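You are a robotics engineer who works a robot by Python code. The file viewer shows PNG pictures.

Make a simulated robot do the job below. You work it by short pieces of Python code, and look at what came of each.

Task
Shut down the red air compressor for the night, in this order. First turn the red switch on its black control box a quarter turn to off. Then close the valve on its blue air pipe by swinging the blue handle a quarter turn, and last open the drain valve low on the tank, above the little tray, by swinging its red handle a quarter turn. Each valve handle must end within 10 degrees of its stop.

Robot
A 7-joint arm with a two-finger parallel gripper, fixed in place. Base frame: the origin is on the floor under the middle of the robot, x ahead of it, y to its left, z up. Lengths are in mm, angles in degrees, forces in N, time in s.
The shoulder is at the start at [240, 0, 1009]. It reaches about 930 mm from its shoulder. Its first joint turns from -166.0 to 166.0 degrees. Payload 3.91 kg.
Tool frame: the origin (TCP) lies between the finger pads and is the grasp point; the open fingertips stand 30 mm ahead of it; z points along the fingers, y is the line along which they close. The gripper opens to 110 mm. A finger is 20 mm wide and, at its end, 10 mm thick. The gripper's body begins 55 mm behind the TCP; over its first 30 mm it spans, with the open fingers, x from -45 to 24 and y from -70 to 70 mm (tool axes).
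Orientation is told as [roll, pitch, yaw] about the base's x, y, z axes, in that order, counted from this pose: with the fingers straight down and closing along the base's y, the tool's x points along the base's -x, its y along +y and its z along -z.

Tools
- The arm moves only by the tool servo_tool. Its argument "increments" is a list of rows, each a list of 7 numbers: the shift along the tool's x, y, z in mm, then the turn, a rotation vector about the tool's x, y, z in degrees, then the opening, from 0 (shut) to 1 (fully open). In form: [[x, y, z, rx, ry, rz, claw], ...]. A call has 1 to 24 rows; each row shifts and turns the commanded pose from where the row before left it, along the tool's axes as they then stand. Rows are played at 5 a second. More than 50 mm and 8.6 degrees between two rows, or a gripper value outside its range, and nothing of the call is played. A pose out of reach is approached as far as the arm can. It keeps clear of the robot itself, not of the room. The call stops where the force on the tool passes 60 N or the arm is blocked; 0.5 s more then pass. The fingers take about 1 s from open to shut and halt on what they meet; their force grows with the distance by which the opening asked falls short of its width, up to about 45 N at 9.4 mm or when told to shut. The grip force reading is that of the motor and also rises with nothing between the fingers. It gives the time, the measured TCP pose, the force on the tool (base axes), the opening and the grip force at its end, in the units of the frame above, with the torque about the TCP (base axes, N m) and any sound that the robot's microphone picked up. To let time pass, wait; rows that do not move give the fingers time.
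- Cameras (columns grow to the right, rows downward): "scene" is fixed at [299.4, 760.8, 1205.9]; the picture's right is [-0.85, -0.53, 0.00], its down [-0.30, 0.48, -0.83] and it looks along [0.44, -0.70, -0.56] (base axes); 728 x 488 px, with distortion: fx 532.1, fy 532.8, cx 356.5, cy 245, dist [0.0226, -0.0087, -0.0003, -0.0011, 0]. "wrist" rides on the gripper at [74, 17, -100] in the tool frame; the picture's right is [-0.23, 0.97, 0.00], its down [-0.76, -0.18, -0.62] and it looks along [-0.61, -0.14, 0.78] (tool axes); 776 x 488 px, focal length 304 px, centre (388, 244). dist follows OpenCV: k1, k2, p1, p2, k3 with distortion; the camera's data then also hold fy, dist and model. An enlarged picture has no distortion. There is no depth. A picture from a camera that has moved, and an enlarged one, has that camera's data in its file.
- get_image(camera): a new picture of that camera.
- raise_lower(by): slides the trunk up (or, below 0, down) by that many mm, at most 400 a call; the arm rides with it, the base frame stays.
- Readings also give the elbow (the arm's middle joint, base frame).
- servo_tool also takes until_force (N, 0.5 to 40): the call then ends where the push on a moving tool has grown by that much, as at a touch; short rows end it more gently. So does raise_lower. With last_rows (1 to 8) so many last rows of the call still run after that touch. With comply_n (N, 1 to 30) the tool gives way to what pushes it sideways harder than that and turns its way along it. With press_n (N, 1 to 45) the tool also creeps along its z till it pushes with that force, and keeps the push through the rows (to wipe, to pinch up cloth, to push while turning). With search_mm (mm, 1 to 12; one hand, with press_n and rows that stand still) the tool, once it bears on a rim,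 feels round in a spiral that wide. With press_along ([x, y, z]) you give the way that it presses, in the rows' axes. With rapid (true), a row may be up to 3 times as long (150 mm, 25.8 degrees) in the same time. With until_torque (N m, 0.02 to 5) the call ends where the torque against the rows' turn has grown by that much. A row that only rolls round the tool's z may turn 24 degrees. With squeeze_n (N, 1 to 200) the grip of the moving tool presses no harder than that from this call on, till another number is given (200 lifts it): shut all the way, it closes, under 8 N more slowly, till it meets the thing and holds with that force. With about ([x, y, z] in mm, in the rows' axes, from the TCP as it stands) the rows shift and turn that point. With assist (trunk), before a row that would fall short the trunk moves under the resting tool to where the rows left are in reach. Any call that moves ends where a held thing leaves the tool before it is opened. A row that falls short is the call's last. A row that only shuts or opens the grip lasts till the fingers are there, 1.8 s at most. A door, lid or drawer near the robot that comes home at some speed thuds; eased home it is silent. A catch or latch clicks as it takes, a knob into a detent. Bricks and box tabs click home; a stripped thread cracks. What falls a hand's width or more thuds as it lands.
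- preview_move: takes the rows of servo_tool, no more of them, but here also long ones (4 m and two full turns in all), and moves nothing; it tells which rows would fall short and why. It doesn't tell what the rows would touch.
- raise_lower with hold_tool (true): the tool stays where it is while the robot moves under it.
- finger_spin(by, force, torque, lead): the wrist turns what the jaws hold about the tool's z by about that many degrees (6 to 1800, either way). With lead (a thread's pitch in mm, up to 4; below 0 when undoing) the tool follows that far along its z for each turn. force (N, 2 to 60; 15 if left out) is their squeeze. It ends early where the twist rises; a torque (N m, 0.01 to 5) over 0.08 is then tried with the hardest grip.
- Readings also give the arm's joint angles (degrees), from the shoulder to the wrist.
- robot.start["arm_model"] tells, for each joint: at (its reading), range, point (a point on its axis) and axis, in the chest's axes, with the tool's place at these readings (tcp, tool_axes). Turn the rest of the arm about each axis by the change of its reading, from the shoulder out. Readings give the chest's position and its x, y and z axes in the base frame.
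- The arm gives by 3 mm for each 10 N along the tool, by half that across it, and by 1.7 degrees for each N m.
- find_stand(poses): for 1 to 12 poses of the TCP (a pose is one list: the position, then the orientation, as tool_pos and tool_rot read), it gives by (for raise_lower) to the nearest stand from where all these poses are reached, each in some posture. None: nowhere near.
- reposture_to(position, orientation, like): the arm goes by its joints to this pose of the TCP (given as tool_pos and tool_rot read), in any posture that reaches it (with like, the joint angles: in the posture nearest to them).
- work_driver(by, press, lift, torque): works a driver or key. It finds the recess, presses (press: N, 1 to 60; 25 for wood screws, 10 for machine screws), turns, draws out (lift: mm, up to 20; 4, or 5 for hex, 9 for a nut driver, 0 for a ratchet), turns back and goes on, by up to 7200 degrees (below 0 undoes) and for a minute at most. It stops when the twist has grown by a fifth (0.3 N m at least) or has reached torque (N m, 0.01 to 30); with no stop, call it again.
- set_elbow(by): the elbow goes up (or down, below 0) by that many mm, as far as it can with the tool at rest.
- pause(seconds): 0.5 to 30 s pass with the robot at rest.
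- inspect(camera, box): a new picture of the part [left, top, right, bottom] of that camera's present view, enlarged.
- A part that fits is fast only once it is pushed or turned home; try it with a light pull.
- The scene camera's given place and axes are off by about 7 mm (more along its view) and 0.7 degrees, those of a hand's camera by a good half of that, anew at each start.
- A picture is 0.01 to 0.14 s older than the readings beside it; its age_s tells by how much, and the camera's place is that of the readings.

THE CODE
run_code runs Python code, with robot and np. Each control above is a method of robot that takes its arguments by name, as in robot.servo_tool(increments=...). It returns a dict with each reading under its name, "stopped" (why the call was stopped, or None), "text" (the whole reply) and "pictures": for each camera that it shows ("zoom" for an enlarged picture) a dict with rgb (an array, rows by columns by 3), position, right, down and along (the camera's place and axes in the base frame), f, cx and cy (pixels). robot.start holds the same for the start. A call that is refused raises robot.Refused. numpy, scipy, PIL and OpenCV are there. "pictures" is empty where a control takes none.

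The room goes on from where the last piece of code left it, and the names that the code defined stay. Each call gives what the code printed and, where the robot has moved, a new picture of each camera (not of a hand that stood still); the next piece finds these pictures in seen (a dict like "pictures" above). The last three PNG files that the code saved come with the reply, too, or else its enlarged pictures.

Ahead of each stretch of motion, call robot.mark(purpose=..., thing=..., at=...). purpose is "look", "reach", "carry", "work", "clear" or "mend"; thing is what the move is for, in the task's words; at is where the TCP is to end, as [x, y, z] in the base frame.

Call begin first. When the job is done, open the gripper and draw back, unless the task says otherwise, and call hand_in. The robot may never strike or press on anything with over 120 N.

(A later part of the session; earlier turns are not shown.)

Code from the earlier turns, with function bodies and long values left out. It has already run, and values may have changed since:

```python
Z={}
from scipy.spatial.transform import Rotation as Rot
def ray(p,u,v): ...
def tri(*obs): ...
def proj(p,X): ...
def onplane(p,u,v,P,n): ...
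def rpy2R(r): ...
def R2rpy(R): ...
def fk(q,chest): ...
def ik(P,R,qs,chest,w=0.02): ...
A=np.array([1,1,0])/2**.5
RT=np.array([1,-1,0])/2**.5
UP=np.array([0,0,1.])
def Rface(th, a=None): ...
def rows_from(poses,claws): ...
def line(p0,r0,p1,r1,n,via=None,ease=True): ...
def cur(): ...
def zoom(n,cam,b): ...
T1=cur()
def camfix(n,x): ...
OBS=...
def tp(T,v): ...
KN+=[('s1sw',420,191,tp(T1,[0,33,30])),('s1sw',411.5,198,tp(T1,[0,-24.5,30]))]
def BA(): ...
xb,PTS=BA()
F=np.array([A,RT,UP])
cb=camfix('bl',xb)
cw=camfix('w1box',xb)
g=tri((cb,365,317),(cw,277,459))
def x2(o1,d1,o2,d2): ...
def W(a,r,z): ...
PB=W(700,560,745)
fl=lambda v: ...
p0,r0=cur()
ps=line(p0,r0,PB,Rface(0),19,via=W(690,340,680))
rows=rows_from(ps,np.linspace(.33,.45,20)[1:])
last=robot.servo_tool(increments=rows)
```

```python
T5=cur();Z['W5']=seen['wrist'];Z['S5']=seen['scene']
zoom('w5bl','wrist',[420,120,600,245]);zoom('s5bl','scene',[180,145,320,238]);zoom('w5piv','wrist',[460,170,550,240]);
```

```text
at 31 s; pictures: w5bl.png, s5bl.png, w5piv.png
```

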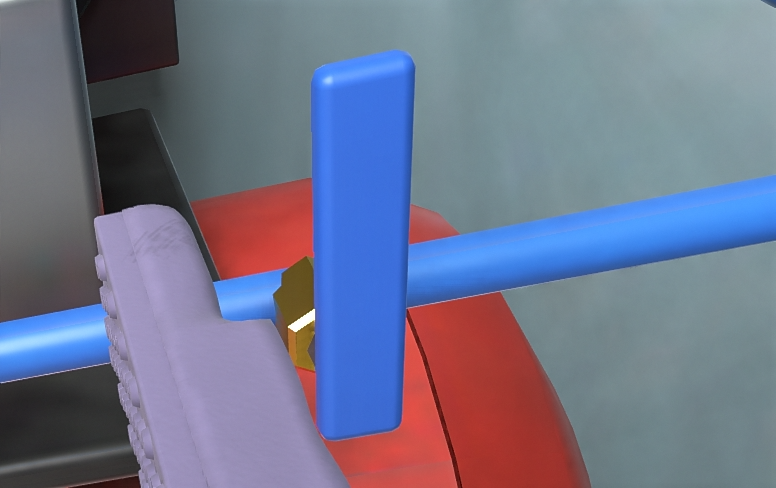

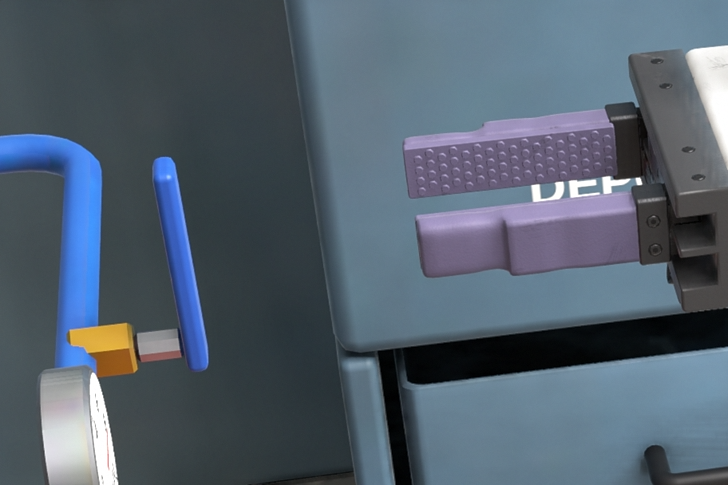

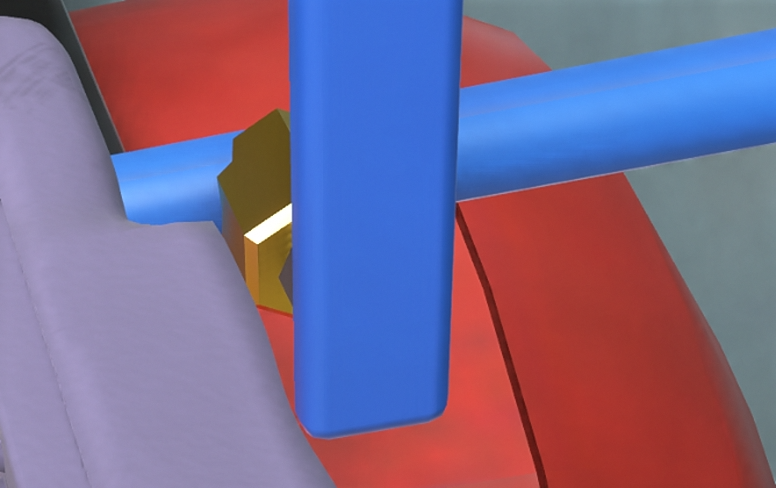

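```python
OBS.update({
 'bTR':[('s5bl',170,159),('w5bl',412,58)],
 'bBL':[('s5bl',206,369),('w5bl',325,438)],
 'brassTopFront':[('s5bl',132,346),('w5piv',250,240)],
})
KN+=[('s5bl',404,151,tp(T5,[10,24.5,30])),('s5bl',409,198,tp(T5,[-10,24.5,30])),('s5bl',416,216,tp(T5,[10,-24.5,30])),
     ('w5bl',95,218,tp(T5,[10,25,30])),('w1sw',638,434,tp(T1,[10,25.5,30])),('w1box',268,301,tp(T1,[10,-25.5,30]))]
OBS['O']+=[('w2sw',547,22),('W5',107.5,280.5)]
OBS['markin']+=[('w2sw',343,233)];OBS['markout']+=[('w2sw',362,300)]
xb,PTS=BA()
for k,v in PTS.items(): print(k,v,F@v)
aB=(PTS['bTR']@A+PTS['bBL']@A)/2
cw=camfix('w5bl',xb)
for n,uv in [('TL',(316,72)),('TR',(415,52)),('BL',(323,441)),('BR',(402,430)),('Lmid',(319,250)),('Rmid',(408,250))]:
    print(n,F@onplane(cw,*uv,A*aB,A))
rB=np.mean([(F@onplane(cw,*uv,A*(aB+3),A))[1] for uv in [(314,250),(408,250)]]);print(rB)
cs=camfix('s5bl',xb)
for n,uv in [('stem at handle',(180,343.5)),('stem at brass',(138,347)),('brass front',(135,349)),('pipe',(77,353)),('tip',(163,157)),('bottom',(199,372)),('front',(192,260)),('back',(168,260))]:
    print(n,F@onplane(cs,*uv,RT*rB,RT))
print(F@T5[0])
```

```text
cost 4.255978498767058 cam [-1.407 -1.241  4.889  0.013 -0.211  0.129 -0.458 -1.512 -2.12   0.359
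  0.064 -0.056]
O [754.078 406.077 669.875] [820.354 246.074 669.875]
markin [753.703 366.726 654.291] [792.263 273.635 654.291]
markout [759.057 361.106 662.042] [792.075 281.394 662.042]
barbot [742.412 378.813 637.992] [792.826 257.103 637.992]
dtip [873.602 218.672 219.028] [772.355 463.106 219.028]
dpiv [819.435 274.168 207.082] [773.294 385.562 207.082]
brass [847.775 293.111 210.516] [806.728 392.206 210.516]
spout [855.658 299.738 106.058] [816.988 393.095 106.058]
boxBR [835.45  328.88  582.942] [823.306 358.199 582.942]
boxTL [710.379 453.514 717.021] [822.996 181.631 717.021]
bTR [1033.866  117.339  734.944] [814.025 648.082 734.944]
bBL [1021.777  128.092  652.676] [813.08  631.931 652.676]
brassTopFront [1038.992  146.527  666.418] [838.288 631.068 666.418]
TL [813.552 631.136 736.627]
TR [813.552 648.519 736.44 ]
BL [813.552 631.651 651.721]
BR [813.552 648.853 651.019]
Lmid [813.552 631.284 700.166]
Rmid [813.552 648.639 696.316]
640.3537623598863
stem at handle [821.465 640.354 660.072]
stem at brass [837.111 640.354 660.66 ]
brass front [838.346 640.354 659.94 ]
pipe [859.735 640.354 661.111]
tip [815.734 640.354 739.06 ]
bottom [816.298 640.354 646.555]
front [811.738 640.354 695.34 ]
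back [820.426 640.354 696.453]
[699.682 558.685 748.9  ]
at 31 s; pictures: none, as the robot has not moved
```

```python
BP=W(803,640,660.5);RG=45
def swing(Pv,th,r=RG): return (Pv+r*(np.cos(np.radians(th))*UP+np.sin(np.radians(th))*RT),Rface(th))
import warnings;warnings.filterwarnings('ignore')
poses=[fl(np.r_[p,R2rpy(r)]) for p,r in [swing(BP,t) for t in (-90,0,45,92)]]
print(robot.find_stand(poses=poses)['text'])
for dz in (-44,-120,-200,-260):
    q=np.array(last['joint angles']);ch=np.array(last['chest position'])+[0,0,dz]
    print(dz)
    for t in (0,45,92):
        q,e=ik(*swing(BP,t),q,ch);print('  ',t,q.round(0),round(e,1))
```

```text
by: -300.0
-44
   0 [  20.   84. -136.   47.  -99.  -43.   31.] 0.0
   45 [  14.   78. -142.   28. -102.  -49.   89.] 0.0
   92 [   9.   70. -144.   11. -104.  -52.  144.] 12.6
-120
   0 [  25.   93. -133.   58.  -97.  -39.   29.] 0.0
   45 [  20.   90. -139.   46. -100.  -43.   84.] 0.0
   92 [  16.   84. -143.   34. -101.  -48.  137.] 0.0
-200
   0 [  27.  102. -130.   65.  -96.  -35.   32.] 0.0
   45 [  23.  100. -136.   55.  -99.  -40.   85.] 0.0
   92 [  20.   96. -140.   47.  -99.  -43.  135.] 0.0
-260
   0 [  28.  108. -129.   67.  -96.  -33.   37.] 0.0
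   45 [  24.  106. -136.   58.  -99.  -38.   89.] 0.0
   92 [  22.  103. -140.   52.  -99.  -41.  138.] 0.0
at 31 s; pictures: scene, wrist
```

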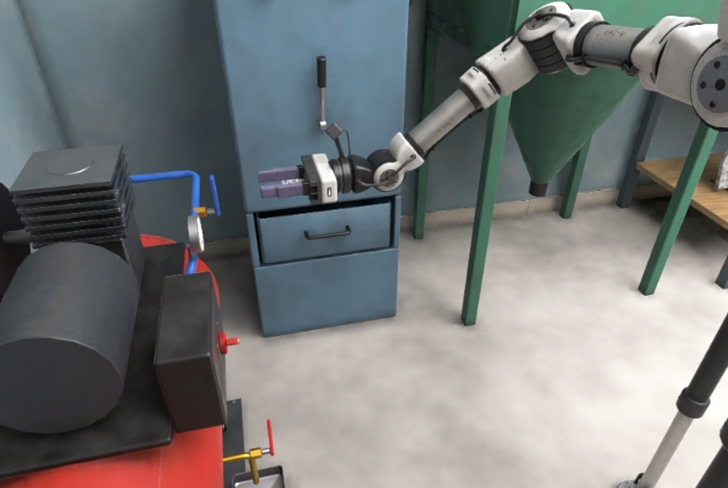

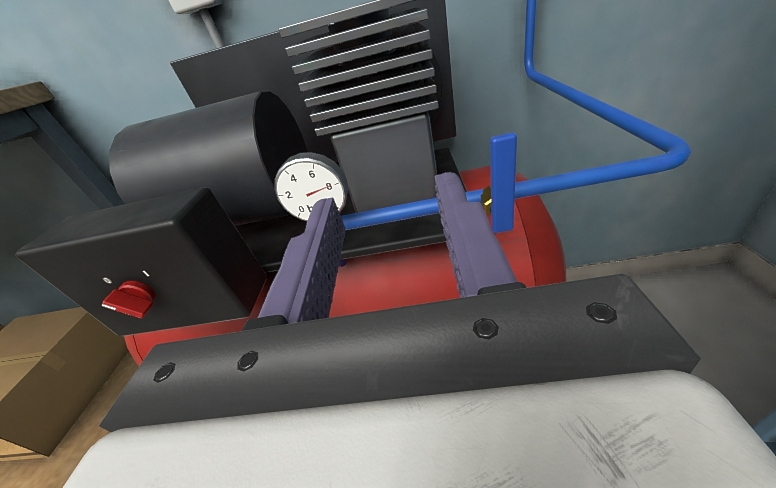

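```python
GB,RB=swing(BP,0)
robot.mark(purpose='reach',thing='blue handle of the valve on the air pipe',at=fl(GB))
last=robot.raise_lower(by=-280,hold_tool=True);print(last['text'])
p0,r0=cur()
ps=line(p0,r0,GB,RB,10,via=W(725,640,705.5))
rows=rows_from(ps,[.45]*10)
pv=robot.preview_move(increments=rows+rows_from([swing(BP,t) for t in (0,30,60,93)],[.45]*3))['text'];print(pv)
if pv.startswith('every row'):
    last=robot.servo_tool(increments=rows);print(last['text'],F@cur()[0])
    T6=cur();zoom('w6bl','wrist',[290,110,510,330]);zoom('s6bl','scene',[170,155,290,235])
```

```text
time: 35.3
tool_pos: [889.0, 100.4, 747.6]
tool_rot: [88.0, 89.6, -46.9]
force: [0.9, 0.2, 0.4]
moment: [0.01, 0.0, 0.0]
opening: 47.8
grip_force: 0.0
joint angles: [51.9, 116.6, -110.7, 102.1, -78.0, -24.2, 10.5]
elbow: [469.9, -236.3, 881.2]
trunk travel left (down, up): [-245.0, 438.0]
chest position: [139.9, 1.1, 730.2]
chest axes: [[1.0, 0.0, 0.0001], [0.0, 1.0, 0.0], [-0.0001, 0.0, 1.0]]
every row is in reach
time: 37.7
tool_pos: [1019.9, 115.0, 704.0]
tool_rot: [-129.0, 89.8, 95.8]
force: [1.0, -0.3, -0.2]
moment: [0.0, 0.01, -0.02]
opening: 47.8
grip_force: 0.1
joint angles: [31.9, 105.8, -119.5, 68.1, -105.8, -26.3, 40.0]
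elbow: [553.5, -158.2, 810.5]
joints allow a turn about the tool's z of: [130.0, -240.0]
trunk travel left (down, up): [-245.0, 438.0]
chest position: [140.1, 1.4, 730.2]
chest axes: [[1.0, 0.0, 0.0001], [0.0, 1.0, 0.0001], [-0.0001, -0.0001, 1.0]] [802.495 639.861 704.   ]
at 38 s; pictures: scene, wrist, w6bl.png, s6bl.png
```

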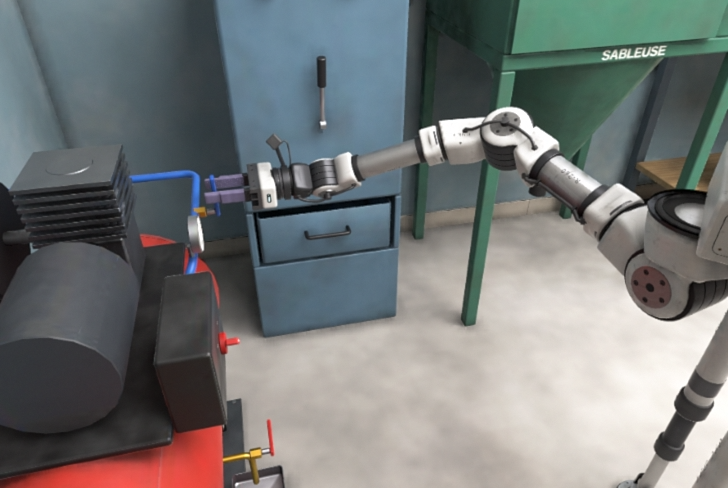

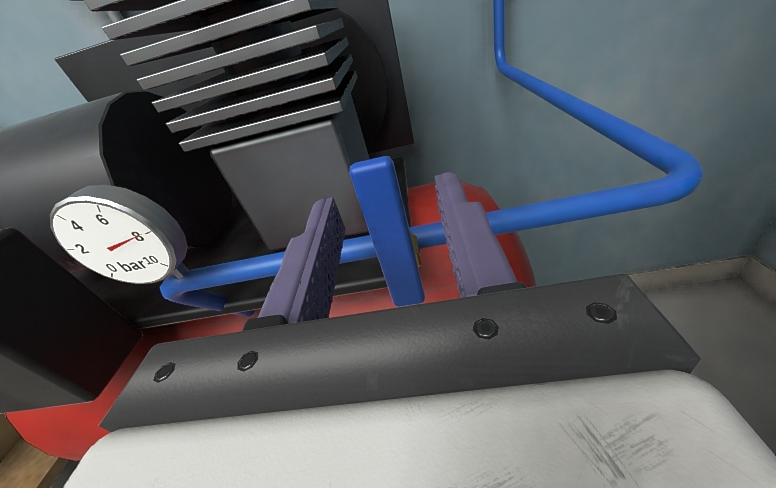

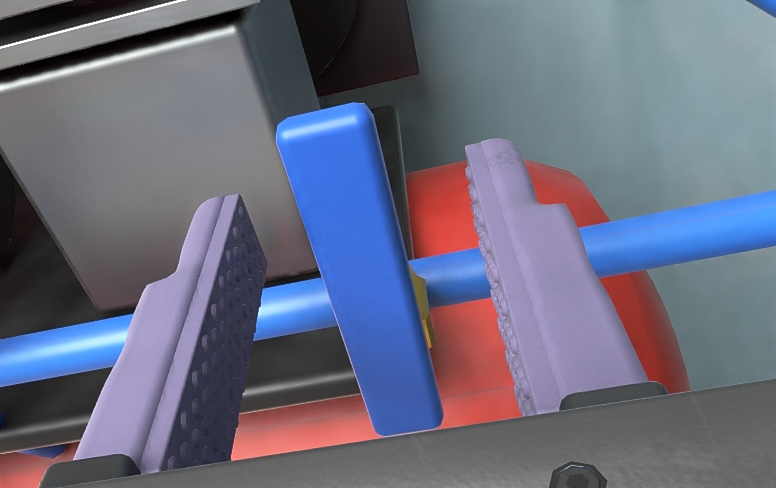

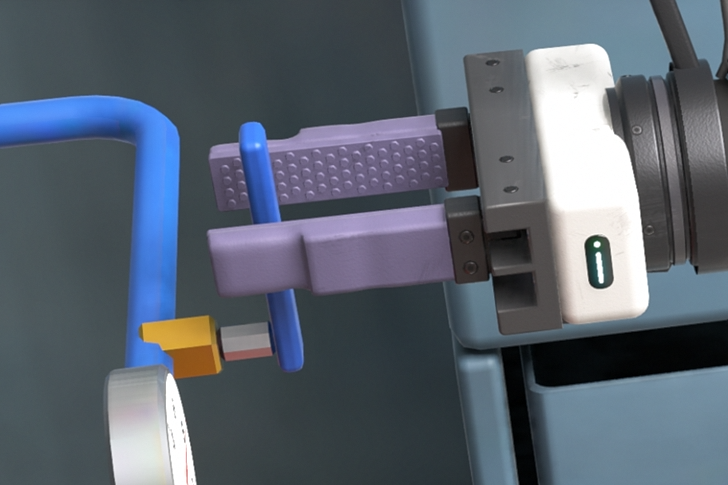

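```python
cw=camfix('w6bl',xb)
cc=[F@onplane(cw,*uv,A*813.5,A) for uv in [(277,127),(372,110),(378,437),(440,430)]];print(np.array(cc))
robot.mark(purpose='work',thing='blue handle of the valve on the air pipe',at=fl(swing(BP,90,43.5)[0]))
last=robot.servo_tool(increments=[[0,0,0,0,0,0,0]],squeeze_n=35);print(last['text'])
if 13<last['opening']<22 and np.linalg.norm(last['force'])<15:
    last=robot.servo_tool(increments=[[0,0,0,0,0,a,0] for a in [2,3,3,4,4]],about=[-43.5,0,0],until_force=18)
    print(last['text'],F@cur()[0])
def clock(): 
    x=cur()[1][:,0];return np.degrees(np.arctan2(x@RT,x@UP))
print(clock())
```

```text
[[813.5   631.877 737.288]
 [813.5   648.745 736.517]
 [813.5   631.58  652.776]
 [813.5   647.111 651.8  ]]
time: 39.2
tool_pos: [1019.9, 115.0, 704.0]
tool_rot: [-122.1, 89.9, 102.5]
force: [0.1, 0.7, -0.1]
mean force: [0.05, -0.04, 0.13]
moment: [0.03, -0.04, -0.01]
opening: 17.7
grip_force: 23.2
joint angles: [31.9, 105.8, -119.5, 68.1, -105.8, -26.2, 40.1]
elbow: [553.5, -158.2, 810.5]
joints allow a turn about the tool's z of: [130.0, -240.0]
trunk travel left (down, up): [-245.0, 438.0]
chest position: [140.1, 1.4, 730.2]
chest axes: [[1.0, 0.0, 0.0], [0.0, 1.0, 0.0], [0.0, 0.0, 1.0]]
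time: 40.7
tool_pos: [1028.3, 105.1, 704.0]
tool_rot: [-90.1, 73.8, 134.7]
force: [-2.2, -1.4, 0.2]
moment: [0.09, -0.06, -0.04]
opening: 17.6
grip_force: 31.0
joint angles: [30.0, 106.7, -123.5, 64.8, -105.9, -29.3, 59.5]
elbow: [556.0, -151.0, 818.1]
joints allow a turn about the tool's z of: [110.0, -260.0]
trunk travel left (down, up): [-245.0, 438.0]
chest position: [140.1, 1.4, 730.2]
chest axes: [[1.0, 0.0, 0.0001], [0.0, 1.0, 0.0001], [-0.0001, -0.0001, 1.0]] [801.435 652.801 704.   ]
16.19978958156589
at 41 s; pictures: scene, wrist
```

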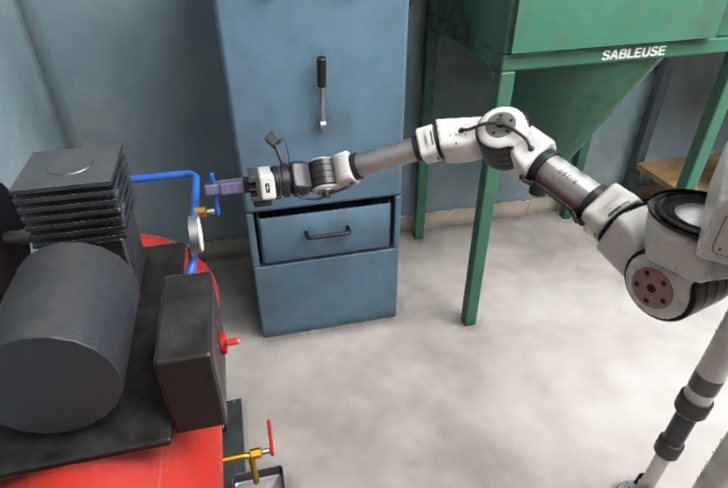

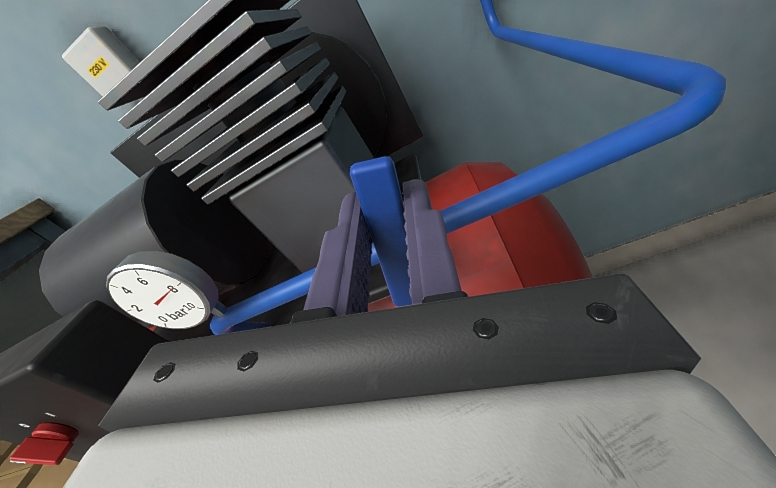

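```python
last=robot.servo_tool(increments=[[0,0,0,0,0,a,0] for a in [4,6,6,6,6,6,6,6,6,6,6,4,3,2,2]],about=[-43.5,0,0],until_force=15)
print(last['text'],F@cur()[0],clock(),F@np.array(last['force']),F@np.array(last['moment']))
T7=cur();zoom('w7bl','wrist',[290,110,510,330]);zoom('s7bl','scene',[170,155,290,235]);
```

```text
time: 44.1
tool_pos: [1052.9, 81.9, 660.3]
tool_rot: [-89.9, -0.2, 134.9]
force: [1.5, -3.2, -0.3]
moment: [-0.46, -0.34, 0.05]
opening: 17.6
grip_force: 30.8
joint angles: [26.6, 100.9, -127.4, 54.1, -111.8, -34.6, 139.4]
elbow: [573.8, -136.1, 776.4]
joints allow a turn about the tool's z of: [30.0, -330.0]
trunk travel left (down, up): [-245.0, 438.0]
chest position: [140.2, 1.4, 730.3]
chest axes: [[1.0, 0.0, -0.0003], [0.0, 1.0, 0.0], [0.0003, 0.0, 1.0]] [802.425 686.601 660.3  ] 90.20000030461533 [-1.202  3.323 -0.3  ] [-0.566 -0.085  0.05 ]
at 44 s; pictures: scene, wrist, w7bl.png, s7bl.png
```

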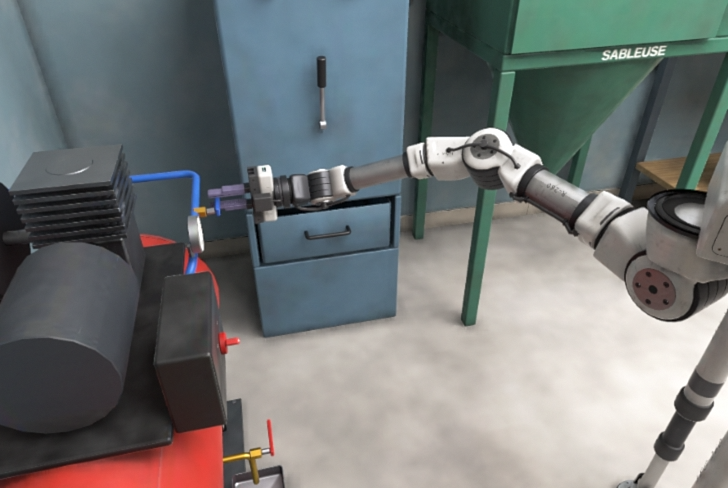

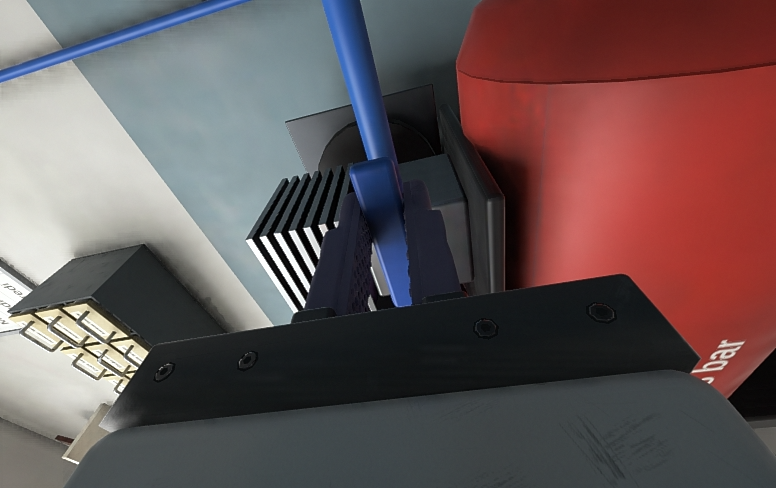

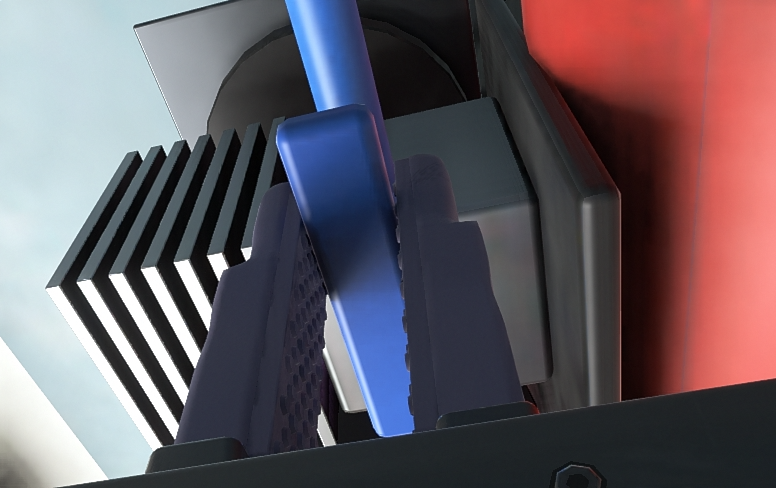

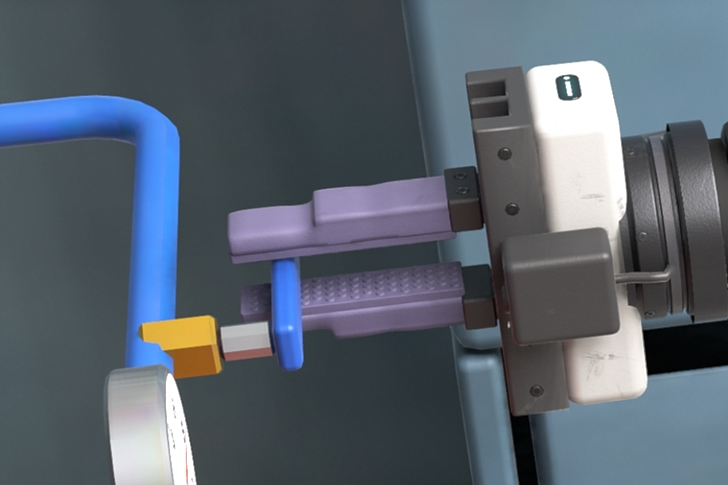

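```python
p0,r0=cur()
robot.mark(purpose='clear',thing='blue handle of the valve on the air pipe',at=fl(p0-A*45))
last=robot.servo_tool(increments=[[0,0,0,0,0,0,.42],[0,0,-15,0,0,0,.42],[0,0,-30,0,0,0,.45]])
print(last['text'])
T8=cur();zoom('w8bl','wrist',[290,70,510,270])
p0,r0=cur()
PD=W(675,436,410)
ps=line(p0,r0,PD,Rface(90),14,via=W(680,620,600))
rows=rows_from(ps,[.45]*14)
pv=robot.preview_move(increments=rows)['text'];print(pv,np.linalg.norm(np.array(rows)[:,:3],axis=1).max())
DP=W(760,392,210)
print(robot.find_stand(poses=[fl(np.r_[p,R2rpy(r)]) for p,r in [swing(DP,t) for t in (0,45,90,135,180)]])['text'])
if pv.startswith('every row'):
    robot.mark(purpose='reach',thing='red handle of the drain valve',at=fl(W(760,436,210)))
    last=robot.servo_tool(increments=rows);print(last['text'],F@cur()[0])
```

```text
time: 45.8
tool_pos: [1018.8, 52.7, 661.8]
tool_rot: [-90.2, -1.5, 134.8]
force: [-0.2, 0.2, 0.4]
moment: [0.0, 0.0, -0.02]
opening: 49.7
grip_force: 0.0
joint angles: [34.8, 103.3, -124.8, 65.5, -109.3, -34.2, 134.1]
elbow: [548.3, -179.4, 795.3]
joints allow a turn about the tool's z of: [40.0, -330.0]
trunk travel left (down, up): [-245.0, 438.0]
chest position: [140.1, 1.4, 730.4]
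chest axes: [[1.0, -0.0001, 0.0], [0.0001, 1.0, 0.0], [0.0, 0.0, 1.0]]
every row is in reach 38.83941452973902
by: None
time: 49.0
tool_pos: [787.5, 166.9, 408.8]
tool_rot: [-89.9, 0.2, 135.1]
force: [-0.3, 0.0, 0.8]
moment: [-0.02, -0.02, 0.01]
opening: 49.7
grip_force: 0.0
joint angles: [53.2, 67.7, -122.4, 100.4, -86.7, -28.9, 59.4]
elbow: [457.7, -244.1, 574.6]
joints allow a turn about the tool's z of: [110.0, -240.0]
trunk travel left (down, up): [-245.0, 438.0]
chest position: [140.1, 1.4, 730.3]
chest axes: [[1.0, 0.0, 0.0], [0.0, 1.0, 0.0], [0.0, 0.0, 1.0]] [674.863 438.83  408.8  ]
at 49 s; pictures: scene, wrist, w8bl.png
```

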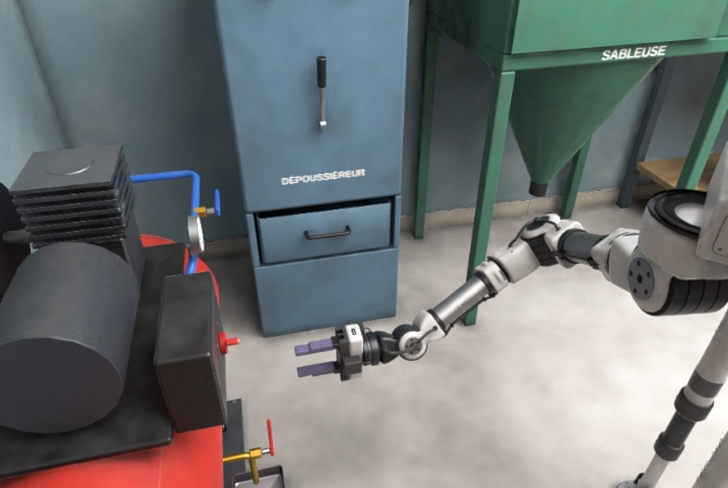

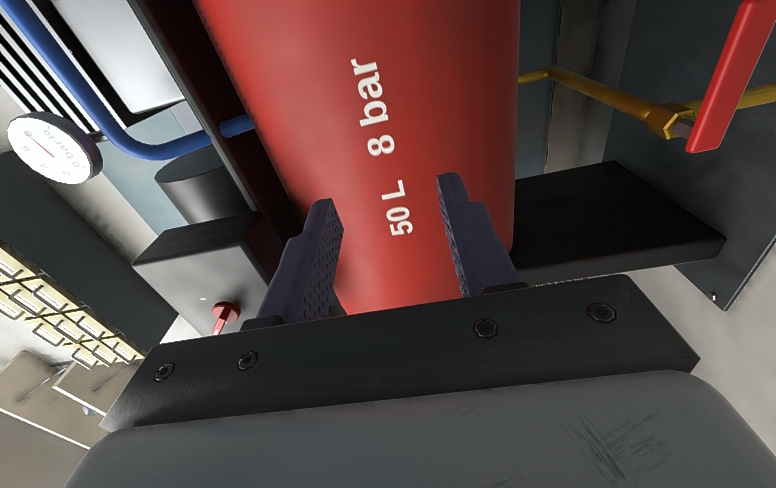

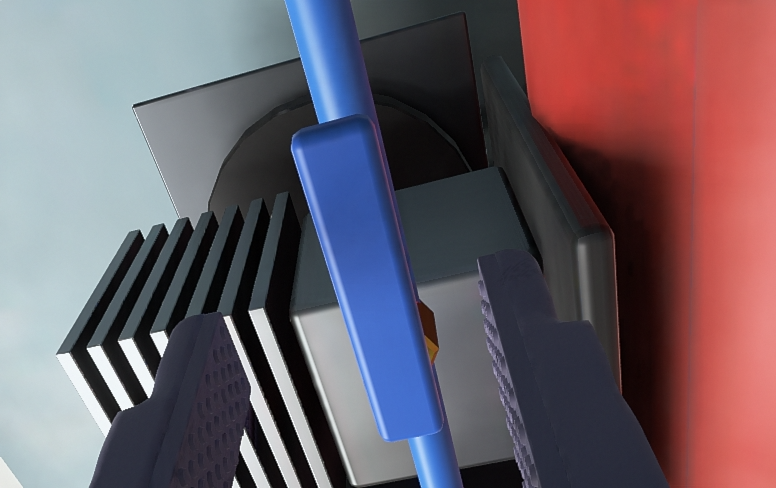

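```python
T9=cur();Z['W9']=seen['wrist']
zoom('w9dr','wrist',[590,0,776,170])
for t in (0,45,90,135,180):
    p,r=swing(DP,t);print(t,robot.find_stand(poses=[fl(np.r_[p,R2rpy(r)])])['text'])
print(robot.find_stand(poses=[fl(np.r_[p,R2rpy(r)]) for p,r in [swing(DP,t) for t in (0,45,90)]])['text'])
cw=camfix('w8bl',xb)
a,b=[F@onplane(cw,*uv,A*813.5,A) for uv in [(332,124),(413,438)]];print(a,b,np.degrees(np.arctan2(a[1]-b[1],a[2]-b[2])))
p0,r0=cur()
print(robot.preview_move(increments=rows_from([(p0,r0),(W(675,436,210),Rface(90)),swing(DP,90),swing(DP,135),swing(DP,180)],[.45]*4))['text'])
```

```text
0 by: -100.0
45 by: -100.0
90 by: -100.0
135 by: None
180 by: None
by: -100.0
[813.5   716.047 660.538] [813.5   630.405 661.3  ] 90.51007964927267
would fall short: row 4 (row 4: joint 7 at its end (1 is at the shoulder); short by 11.0 mm and 14.0 degrees; another posture of the arm reaches the last pose; with assist the robot looks for a place from which the rows are in reach)
at 49 s; pictures: scene, wrist, w9dr.png
```

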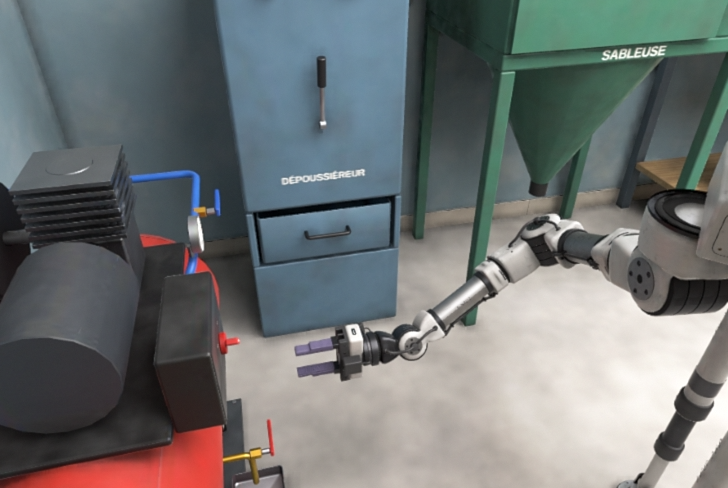

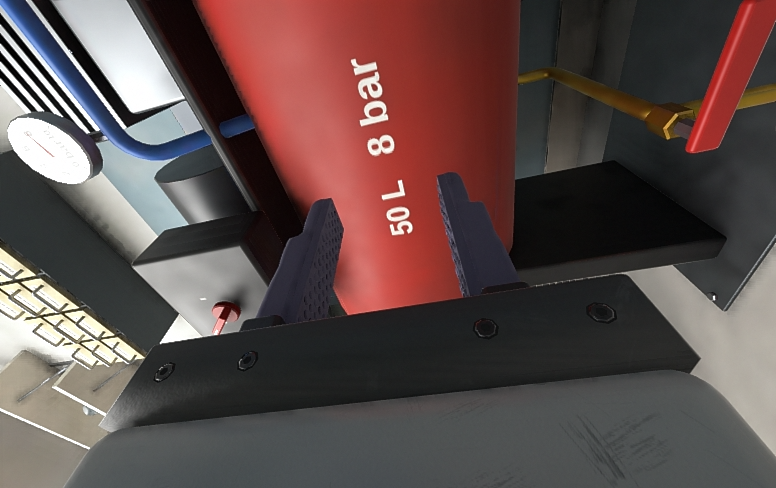

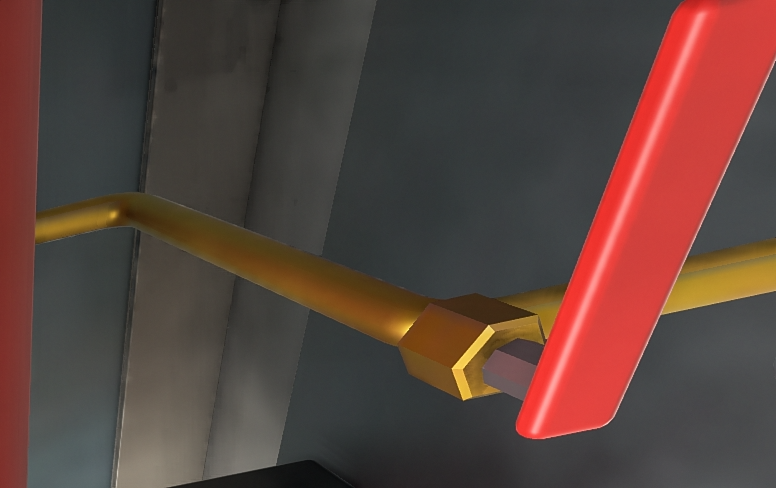

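```python
OBS['brass']+=[('w9dr',470,345)]
OBS['dcorner']=[('dr',429,282),('w9dr',524,433)]
xb,PTS=BA()
for k in ('brass','dcorner','dtip','dpiv'): print(k,F@PTS[k])
if PTS['dcorner']@A>750:
    last=robot.raise_lower(by=float(PTS['brass'][2]-cur()[0][2]));print(last['text'],F@cur()[0])
    T10=cur();zoom('w10dr','wrist',[290,70,510,270]);zoom('s10dr','scene',[225,385,375,485])
```

```text
cost 6.956901060661939 cam [ 1.839 -2.227  7.    -0.129 -0.447  0.497 -0.257 -1.791 -2.333  0.209
  0.05  -0.015]
brass [812.272 401.073 198.978]
dcorner [777.811 392.372 207.21 ]
dtip [776.662 470.337 210.348]
dpiv [777.637 391.743 198.732]
time: 50.8
tool_pos: [787.4, 164.8, 313.8]
tool_rot: [-89.8, 0.2, 135.1]
force: [0.0, -0.5, -0.6]
moment: [-0.03, 0.01, 0.01]
opening: 49.7
grip_force: 0.0
joint angles: [53.0, 68.1, -122.5, 100.4, -86.6, -29.1, 59.6]
elbow: [461.0, -241.2, 484.2]
out of reach, approached as far as the arm can: row 1 (row 1: the arm would meet the robot's body; short by 115.0 mm and 0.0 degrees)
trunk travel left (down, up): [-150.0, 532.0]
chest position: [139.6, -0.5, 636.1]
chest axes: [[1.0, 0.0, -0.0001], [0.0, 1.0, 0.0], [0.0001, 0.0, 1.0]] [673.307 440.245 313.8  ]
at 51 s; pictures: scene, wrist, w10dr.png, s10dr.png
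```

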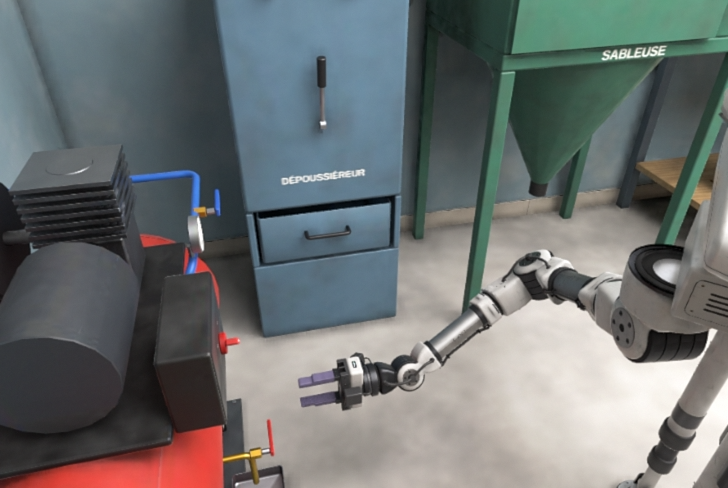

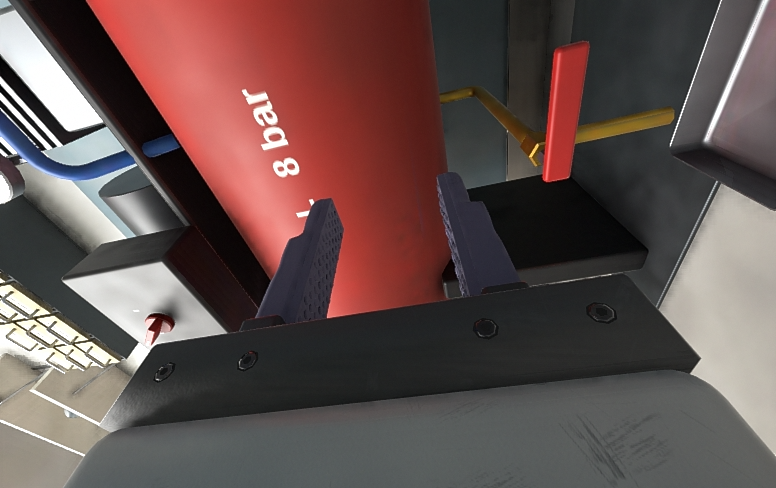

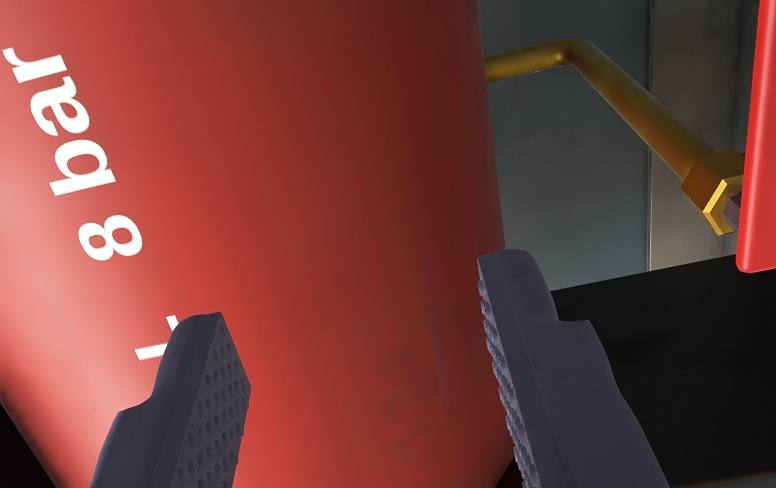

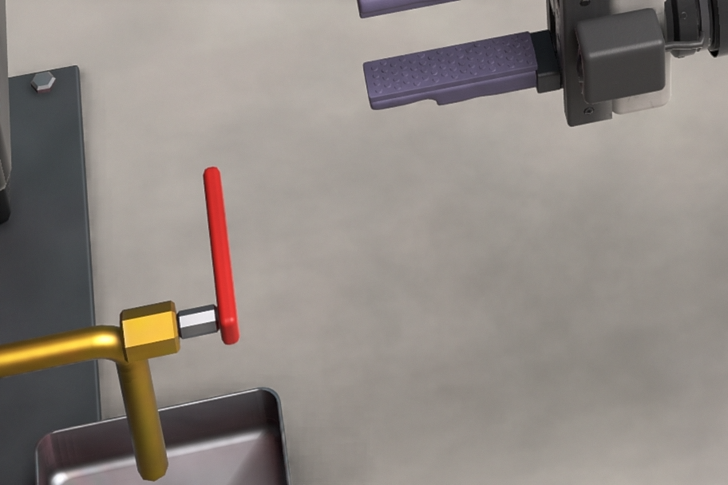

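```python
zoom('w10h','wrist',[450,30,700,195]);
```

```text
at 51 s; pictures: w10h.png
```

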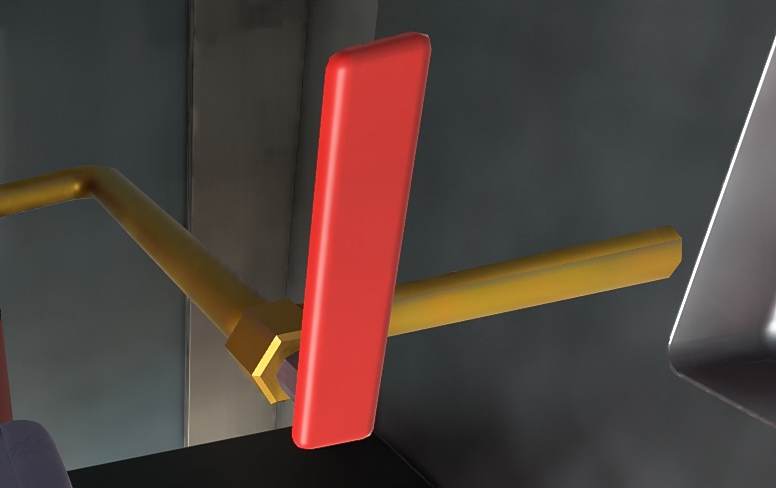

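```python
del OBS['dtip'],OBS['dpiv']
OBS['dcorner']=[('dr',433,282),('w9dr',527,432),('w10h',303,444)]
OBS['dtipTop']=[('dr',416,110),('w10h',341,68),('w9dr',690,12)]
OBS['dcornerBot']=[('dr',437,306),('w9dr',609,424),('w10h',370,435)]
OBS['hex']=[('w9dr',453,370),('w10h',252,376)]
OBS['spout']+=[('w10h',678,252)]
OBS['bend']=[('w9dr',130,209),('w10h',95,181)]
KN+=[('s10dr',363,63,tp(T10,[10,25,30])),('s10dr',368,96,tp(T10,[-10,25,30]))]
xb,PTS=BA()
for k in ('brass','dcorner','dtipTop','dcornerBot','hex','spout','bend','bTR','bBL'): print(k,F@PTS[k])
aD=np.mean([PTS[k]@A for k in ('dcorner','dtipTop','dcornerBot')])
cw=camfix('w10h',xb)
for n,uv in [('tipTop',(340,60)),('tipBot',(432,35)),('endTop',(301,450)),('endBot',(373,438))]:
    print(n,F@onplane(cw,*uv,A*aD,A))
```

```text
cost 12.584063423138872 cam [ 2.02  -2.273  6.894 -0.115 -0.452  0.41  -0.168 -1.354 -2.594  0.325
  0.001  0.142]
brass [811.517 400.708 198.885]
dcorner [775.771 392.006 207.04 ]
dtipTop [775.233 473.464 207.299]
dcornerBot [774.718 391.391 191.338]
hex [800.235 400.425 210.642]
spout [821.226 399.621  94.634]
bend [1019.554  400.559  201.143]
bTR [813.985 648.569 734.458]
bBL [813.351 632.238 651.98 ]
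tipTop [775.24  474.387 207.14 ]
tipBot [775.24  474.666 190.582]
endTop [775.24  389.962 207.193]
endBot [775.24  389.299 190.129]
at 51 s; pictures: none, as the robot has not moved
```

```python
DP=W(765,400,199)
GD,RD=swing(DP,90)
p0,r0=cur()
ps=line(p0,r0,GD,RD,11,via=W(680,445,199))
rows=rows_from(ps,[.45]*11)
pv=robot.preview_move(increments=rows+rows_from([swing(DP,t) for t in (90,60,30,-3)],[.45]*3))['text'];print(pv)
print(robot.preview_move(increments=rows+rows_from([swing(DP,t) for t in (90,120,150,180)],[.45]*3))['text'])
if pv.startswith('every row'):
    robot.mark(purpose='reach',thing='red handle of the drain valve',at=fl(GD))
    last=robot.servo_tool(increments=rows);print(last['text'],F@cur()[0])
    T11=cur();zoom('w11','wrist',[290,110,510,330]);zoom('s11','scene',[225,385,375,485])
```

```text
every row is in reach
every row is in reach
time: 53.3
tool_pos: [856.7, 226.1, 199.5]
tool_rot: [-89.8, 0.2, 135.2]
force: [-0.4, -0.6, -0.1]
moment: [0.05, 0.0, 0.01]
opening: 49.7
grip_force: 0.1
joint angles: [28.0, 59.0, -121.3, 64.0, -99.1, -39.1, 81.3]
elbow: [517.2, -112.3, 434.8]
joints allow a turn about the tool's z of: [90.0, -60.0]
trunk travel left (down, up): [-150.0, 532.0]
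chest position: [139.6, -0.5, 636.1]
chest axes: [[1.0, 0.0, 0.0], [0.0, 1.0, 0.0], [0.0, 0.0, 1.0]] [765.655 445.902 199.5  ]
at 53 s; pictures: scene, wrist, w11.png, s11.png
```

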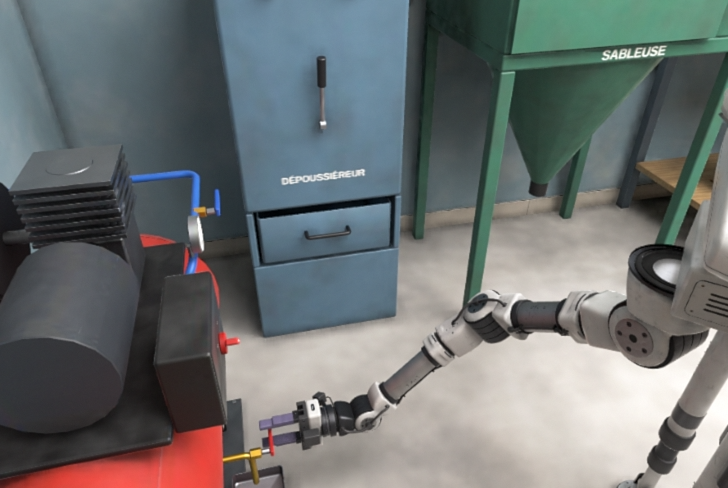

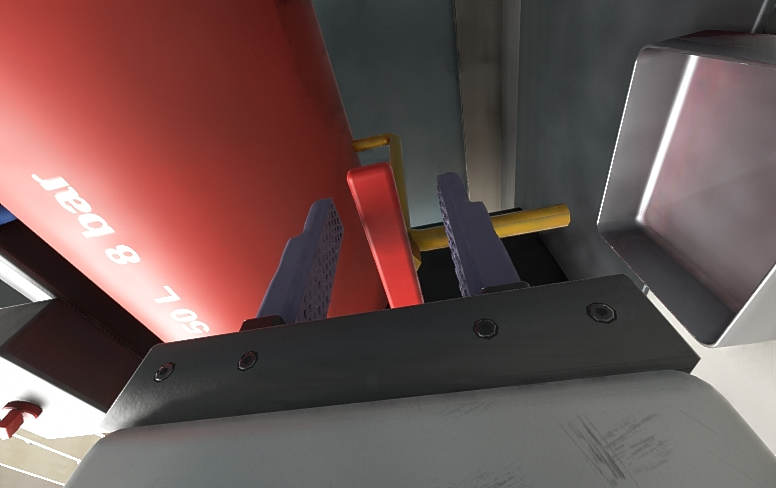

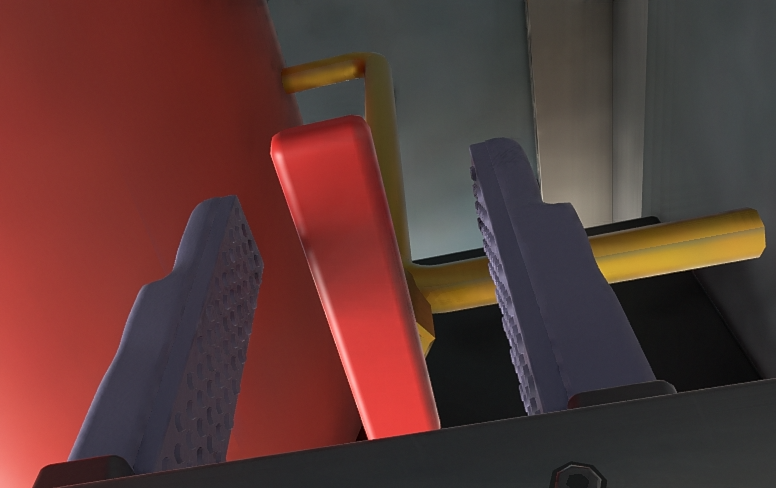

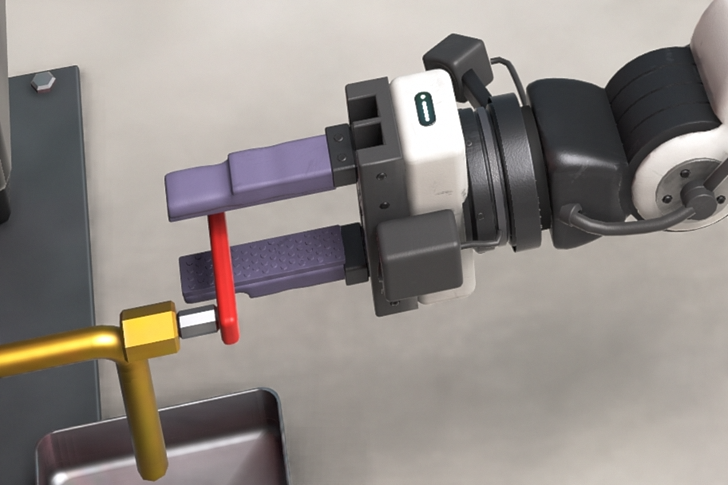

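```python
robot.mark(purpose='work',thing='red handle of the drain valve',at=fl(swing(DP,0)[0]))
last=robot.servo_tool(increments=[[0,0,0,0,0,0,0]],squeeze_n=35);print(last['text'])
if 13<last['opening']<22 and np.linalg.norm(last['force'])<15:
    last=robot.servo_tool(increments=[[0,0,0,0,0,-a,0] for a in [1.5,2,2.5,3,4]],about=[-45.5,0,0],until_force=14)
    print(last['text'],F@cur()[0],clock(),F@np.array(last['force']),F@np.array(last['moment']))
```

```text
time: 55.2
tool_pos: [856.2, 226.6, 199.2]
tool_rot: [-89.9, 0.1, 135.3]
force: [2.0, 0.8, 2.0]
mean force: [0.16, 0.24, 0.66]
moment: [-0.01, 0.11, 0.01]
opening: 17.7
grip_force: 31.9
joint angles: [28.1, 59.0, -121.3, 64.1, -99.1, -39.1, 81.3]
elbow: [517.2, -112.3, 434.8]
joints allow a turn about the tool's z of: [90.0, -60.0]
trunk travel left (down, up): [-150.0, 532.0]
chest position: [139.5, -0.5, 636.1]
chest axes: [[1.0, 0.0, 0.0002], [0.0, 1.0, 0.0001], [-0.0002, -0.0001, 1.0]]
time: 56.6
tool_pos: [856.0, 226.8, 209.9]
tool_rot: [-90.1, 12.8, 135.1]
force: [2.2, 1.7, 3.6]
moment: [0.11, 0.12, -0.03]
opening: 17.4
grip_force: 31.2
joint angles: [29.6, 59.2, -120.2, 66.6, -99.0, -37.6, 67.0]
elbow: [516.6, -124.5, 433.8]
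joints allow a turn about the tool's z of: [100.0, -60.0]
trunk travel left (down, up): [-150.0, 532.0]
chest position: [139.5, -0.5, 636.1]
chest axes: [[1.0, 0.0, 0.0003], [0.0, 1.0, 0.0001], [-0.0003, -0.0001, 1.0]] [765.655 444.912 209.9  ] 77.19998114668006 [2.758 0.354 3.6  ] [ 0.163 -0.007 -0.03 ]
at 57 s; pictures: scene, wrist
```

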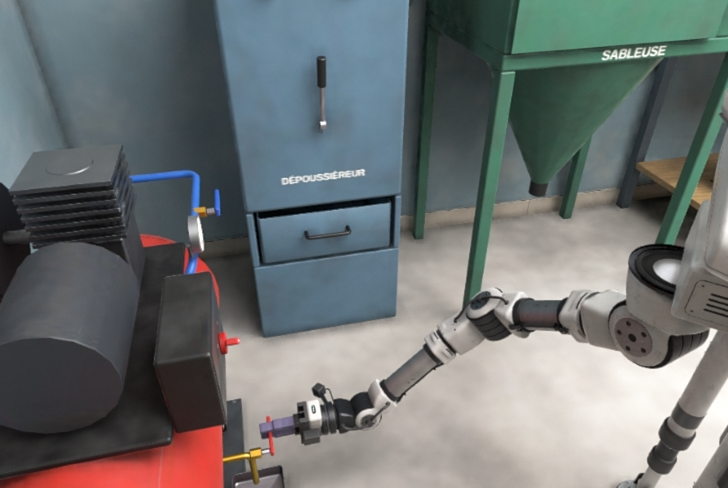

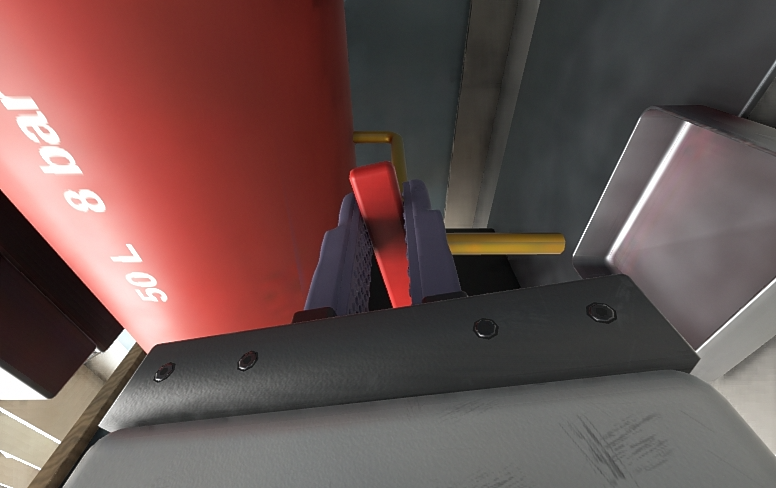

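```python
p0,r0=cur();c=p0+r0@np.array([-45.5,0,0])
steps=[4,6,6,6,6,6,6,6,6,6,6,5,4,3,2.3]
ps=[]
for a in np.r_[0,np.cumsum(steps)]:
    r=r0@Rot.from_euler('z',-a,degrees=True).as_matrix();ps.append((c+r@np.array([45.5,0,0]),r))
pv=robot.preview_move(increments=rows_from(ps,[0]*len(steps)))['text'];print(pv)
if pv.startswith('every row'):
    last=robot.servo_tool(increments=[[0,0,0,0,0,-a,0] for a in steps],about=[-45.5,0,0],until_force=15)
    print(last['text'],F@cur()[0],clock(),F@np.array(last['force']),F@np.array(last['moment']))
    T12=cur();zoom('w12','wrist',[290,110,510,330]);zoom('s12','scene',[215,385,365,485])
```

```text
every row is in reach
time: 60.0
tool_pos: [825.3, 258.1, 245.6]
tool_rot: [144.4, 89.8, 9.2]
force: [6.1, 1.1, 2.3]
moment: [0.4, 0.48, 0.07]
opening: 17.4
grip_force: 31.6
joint angles: [34.2, 58.1, -116.9, 79.5, -89.4, -32.4, -27.3]
elbow: [503.8, -142.2, 430.0]
joints allow a turn about the tool's z of: [200.0, -140.0]
trunk travel left (down, up): [-150.0, 532.0]
chest position: [140.7, -0.6, 634.8]
chest axes: [[1.0, 0.0, 0.0001], [0.0, 1.0, 0.0001], [-0.0001, -0.0001, 1.0]] [766.079 401.071 245.6  ] -0.11699184757587537 [5.091 3.536 2.3  ] [ 0.622 -0.057  0.07 ]
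at 60 s; pictures: scene, wrist, w12.png, s12.png
```

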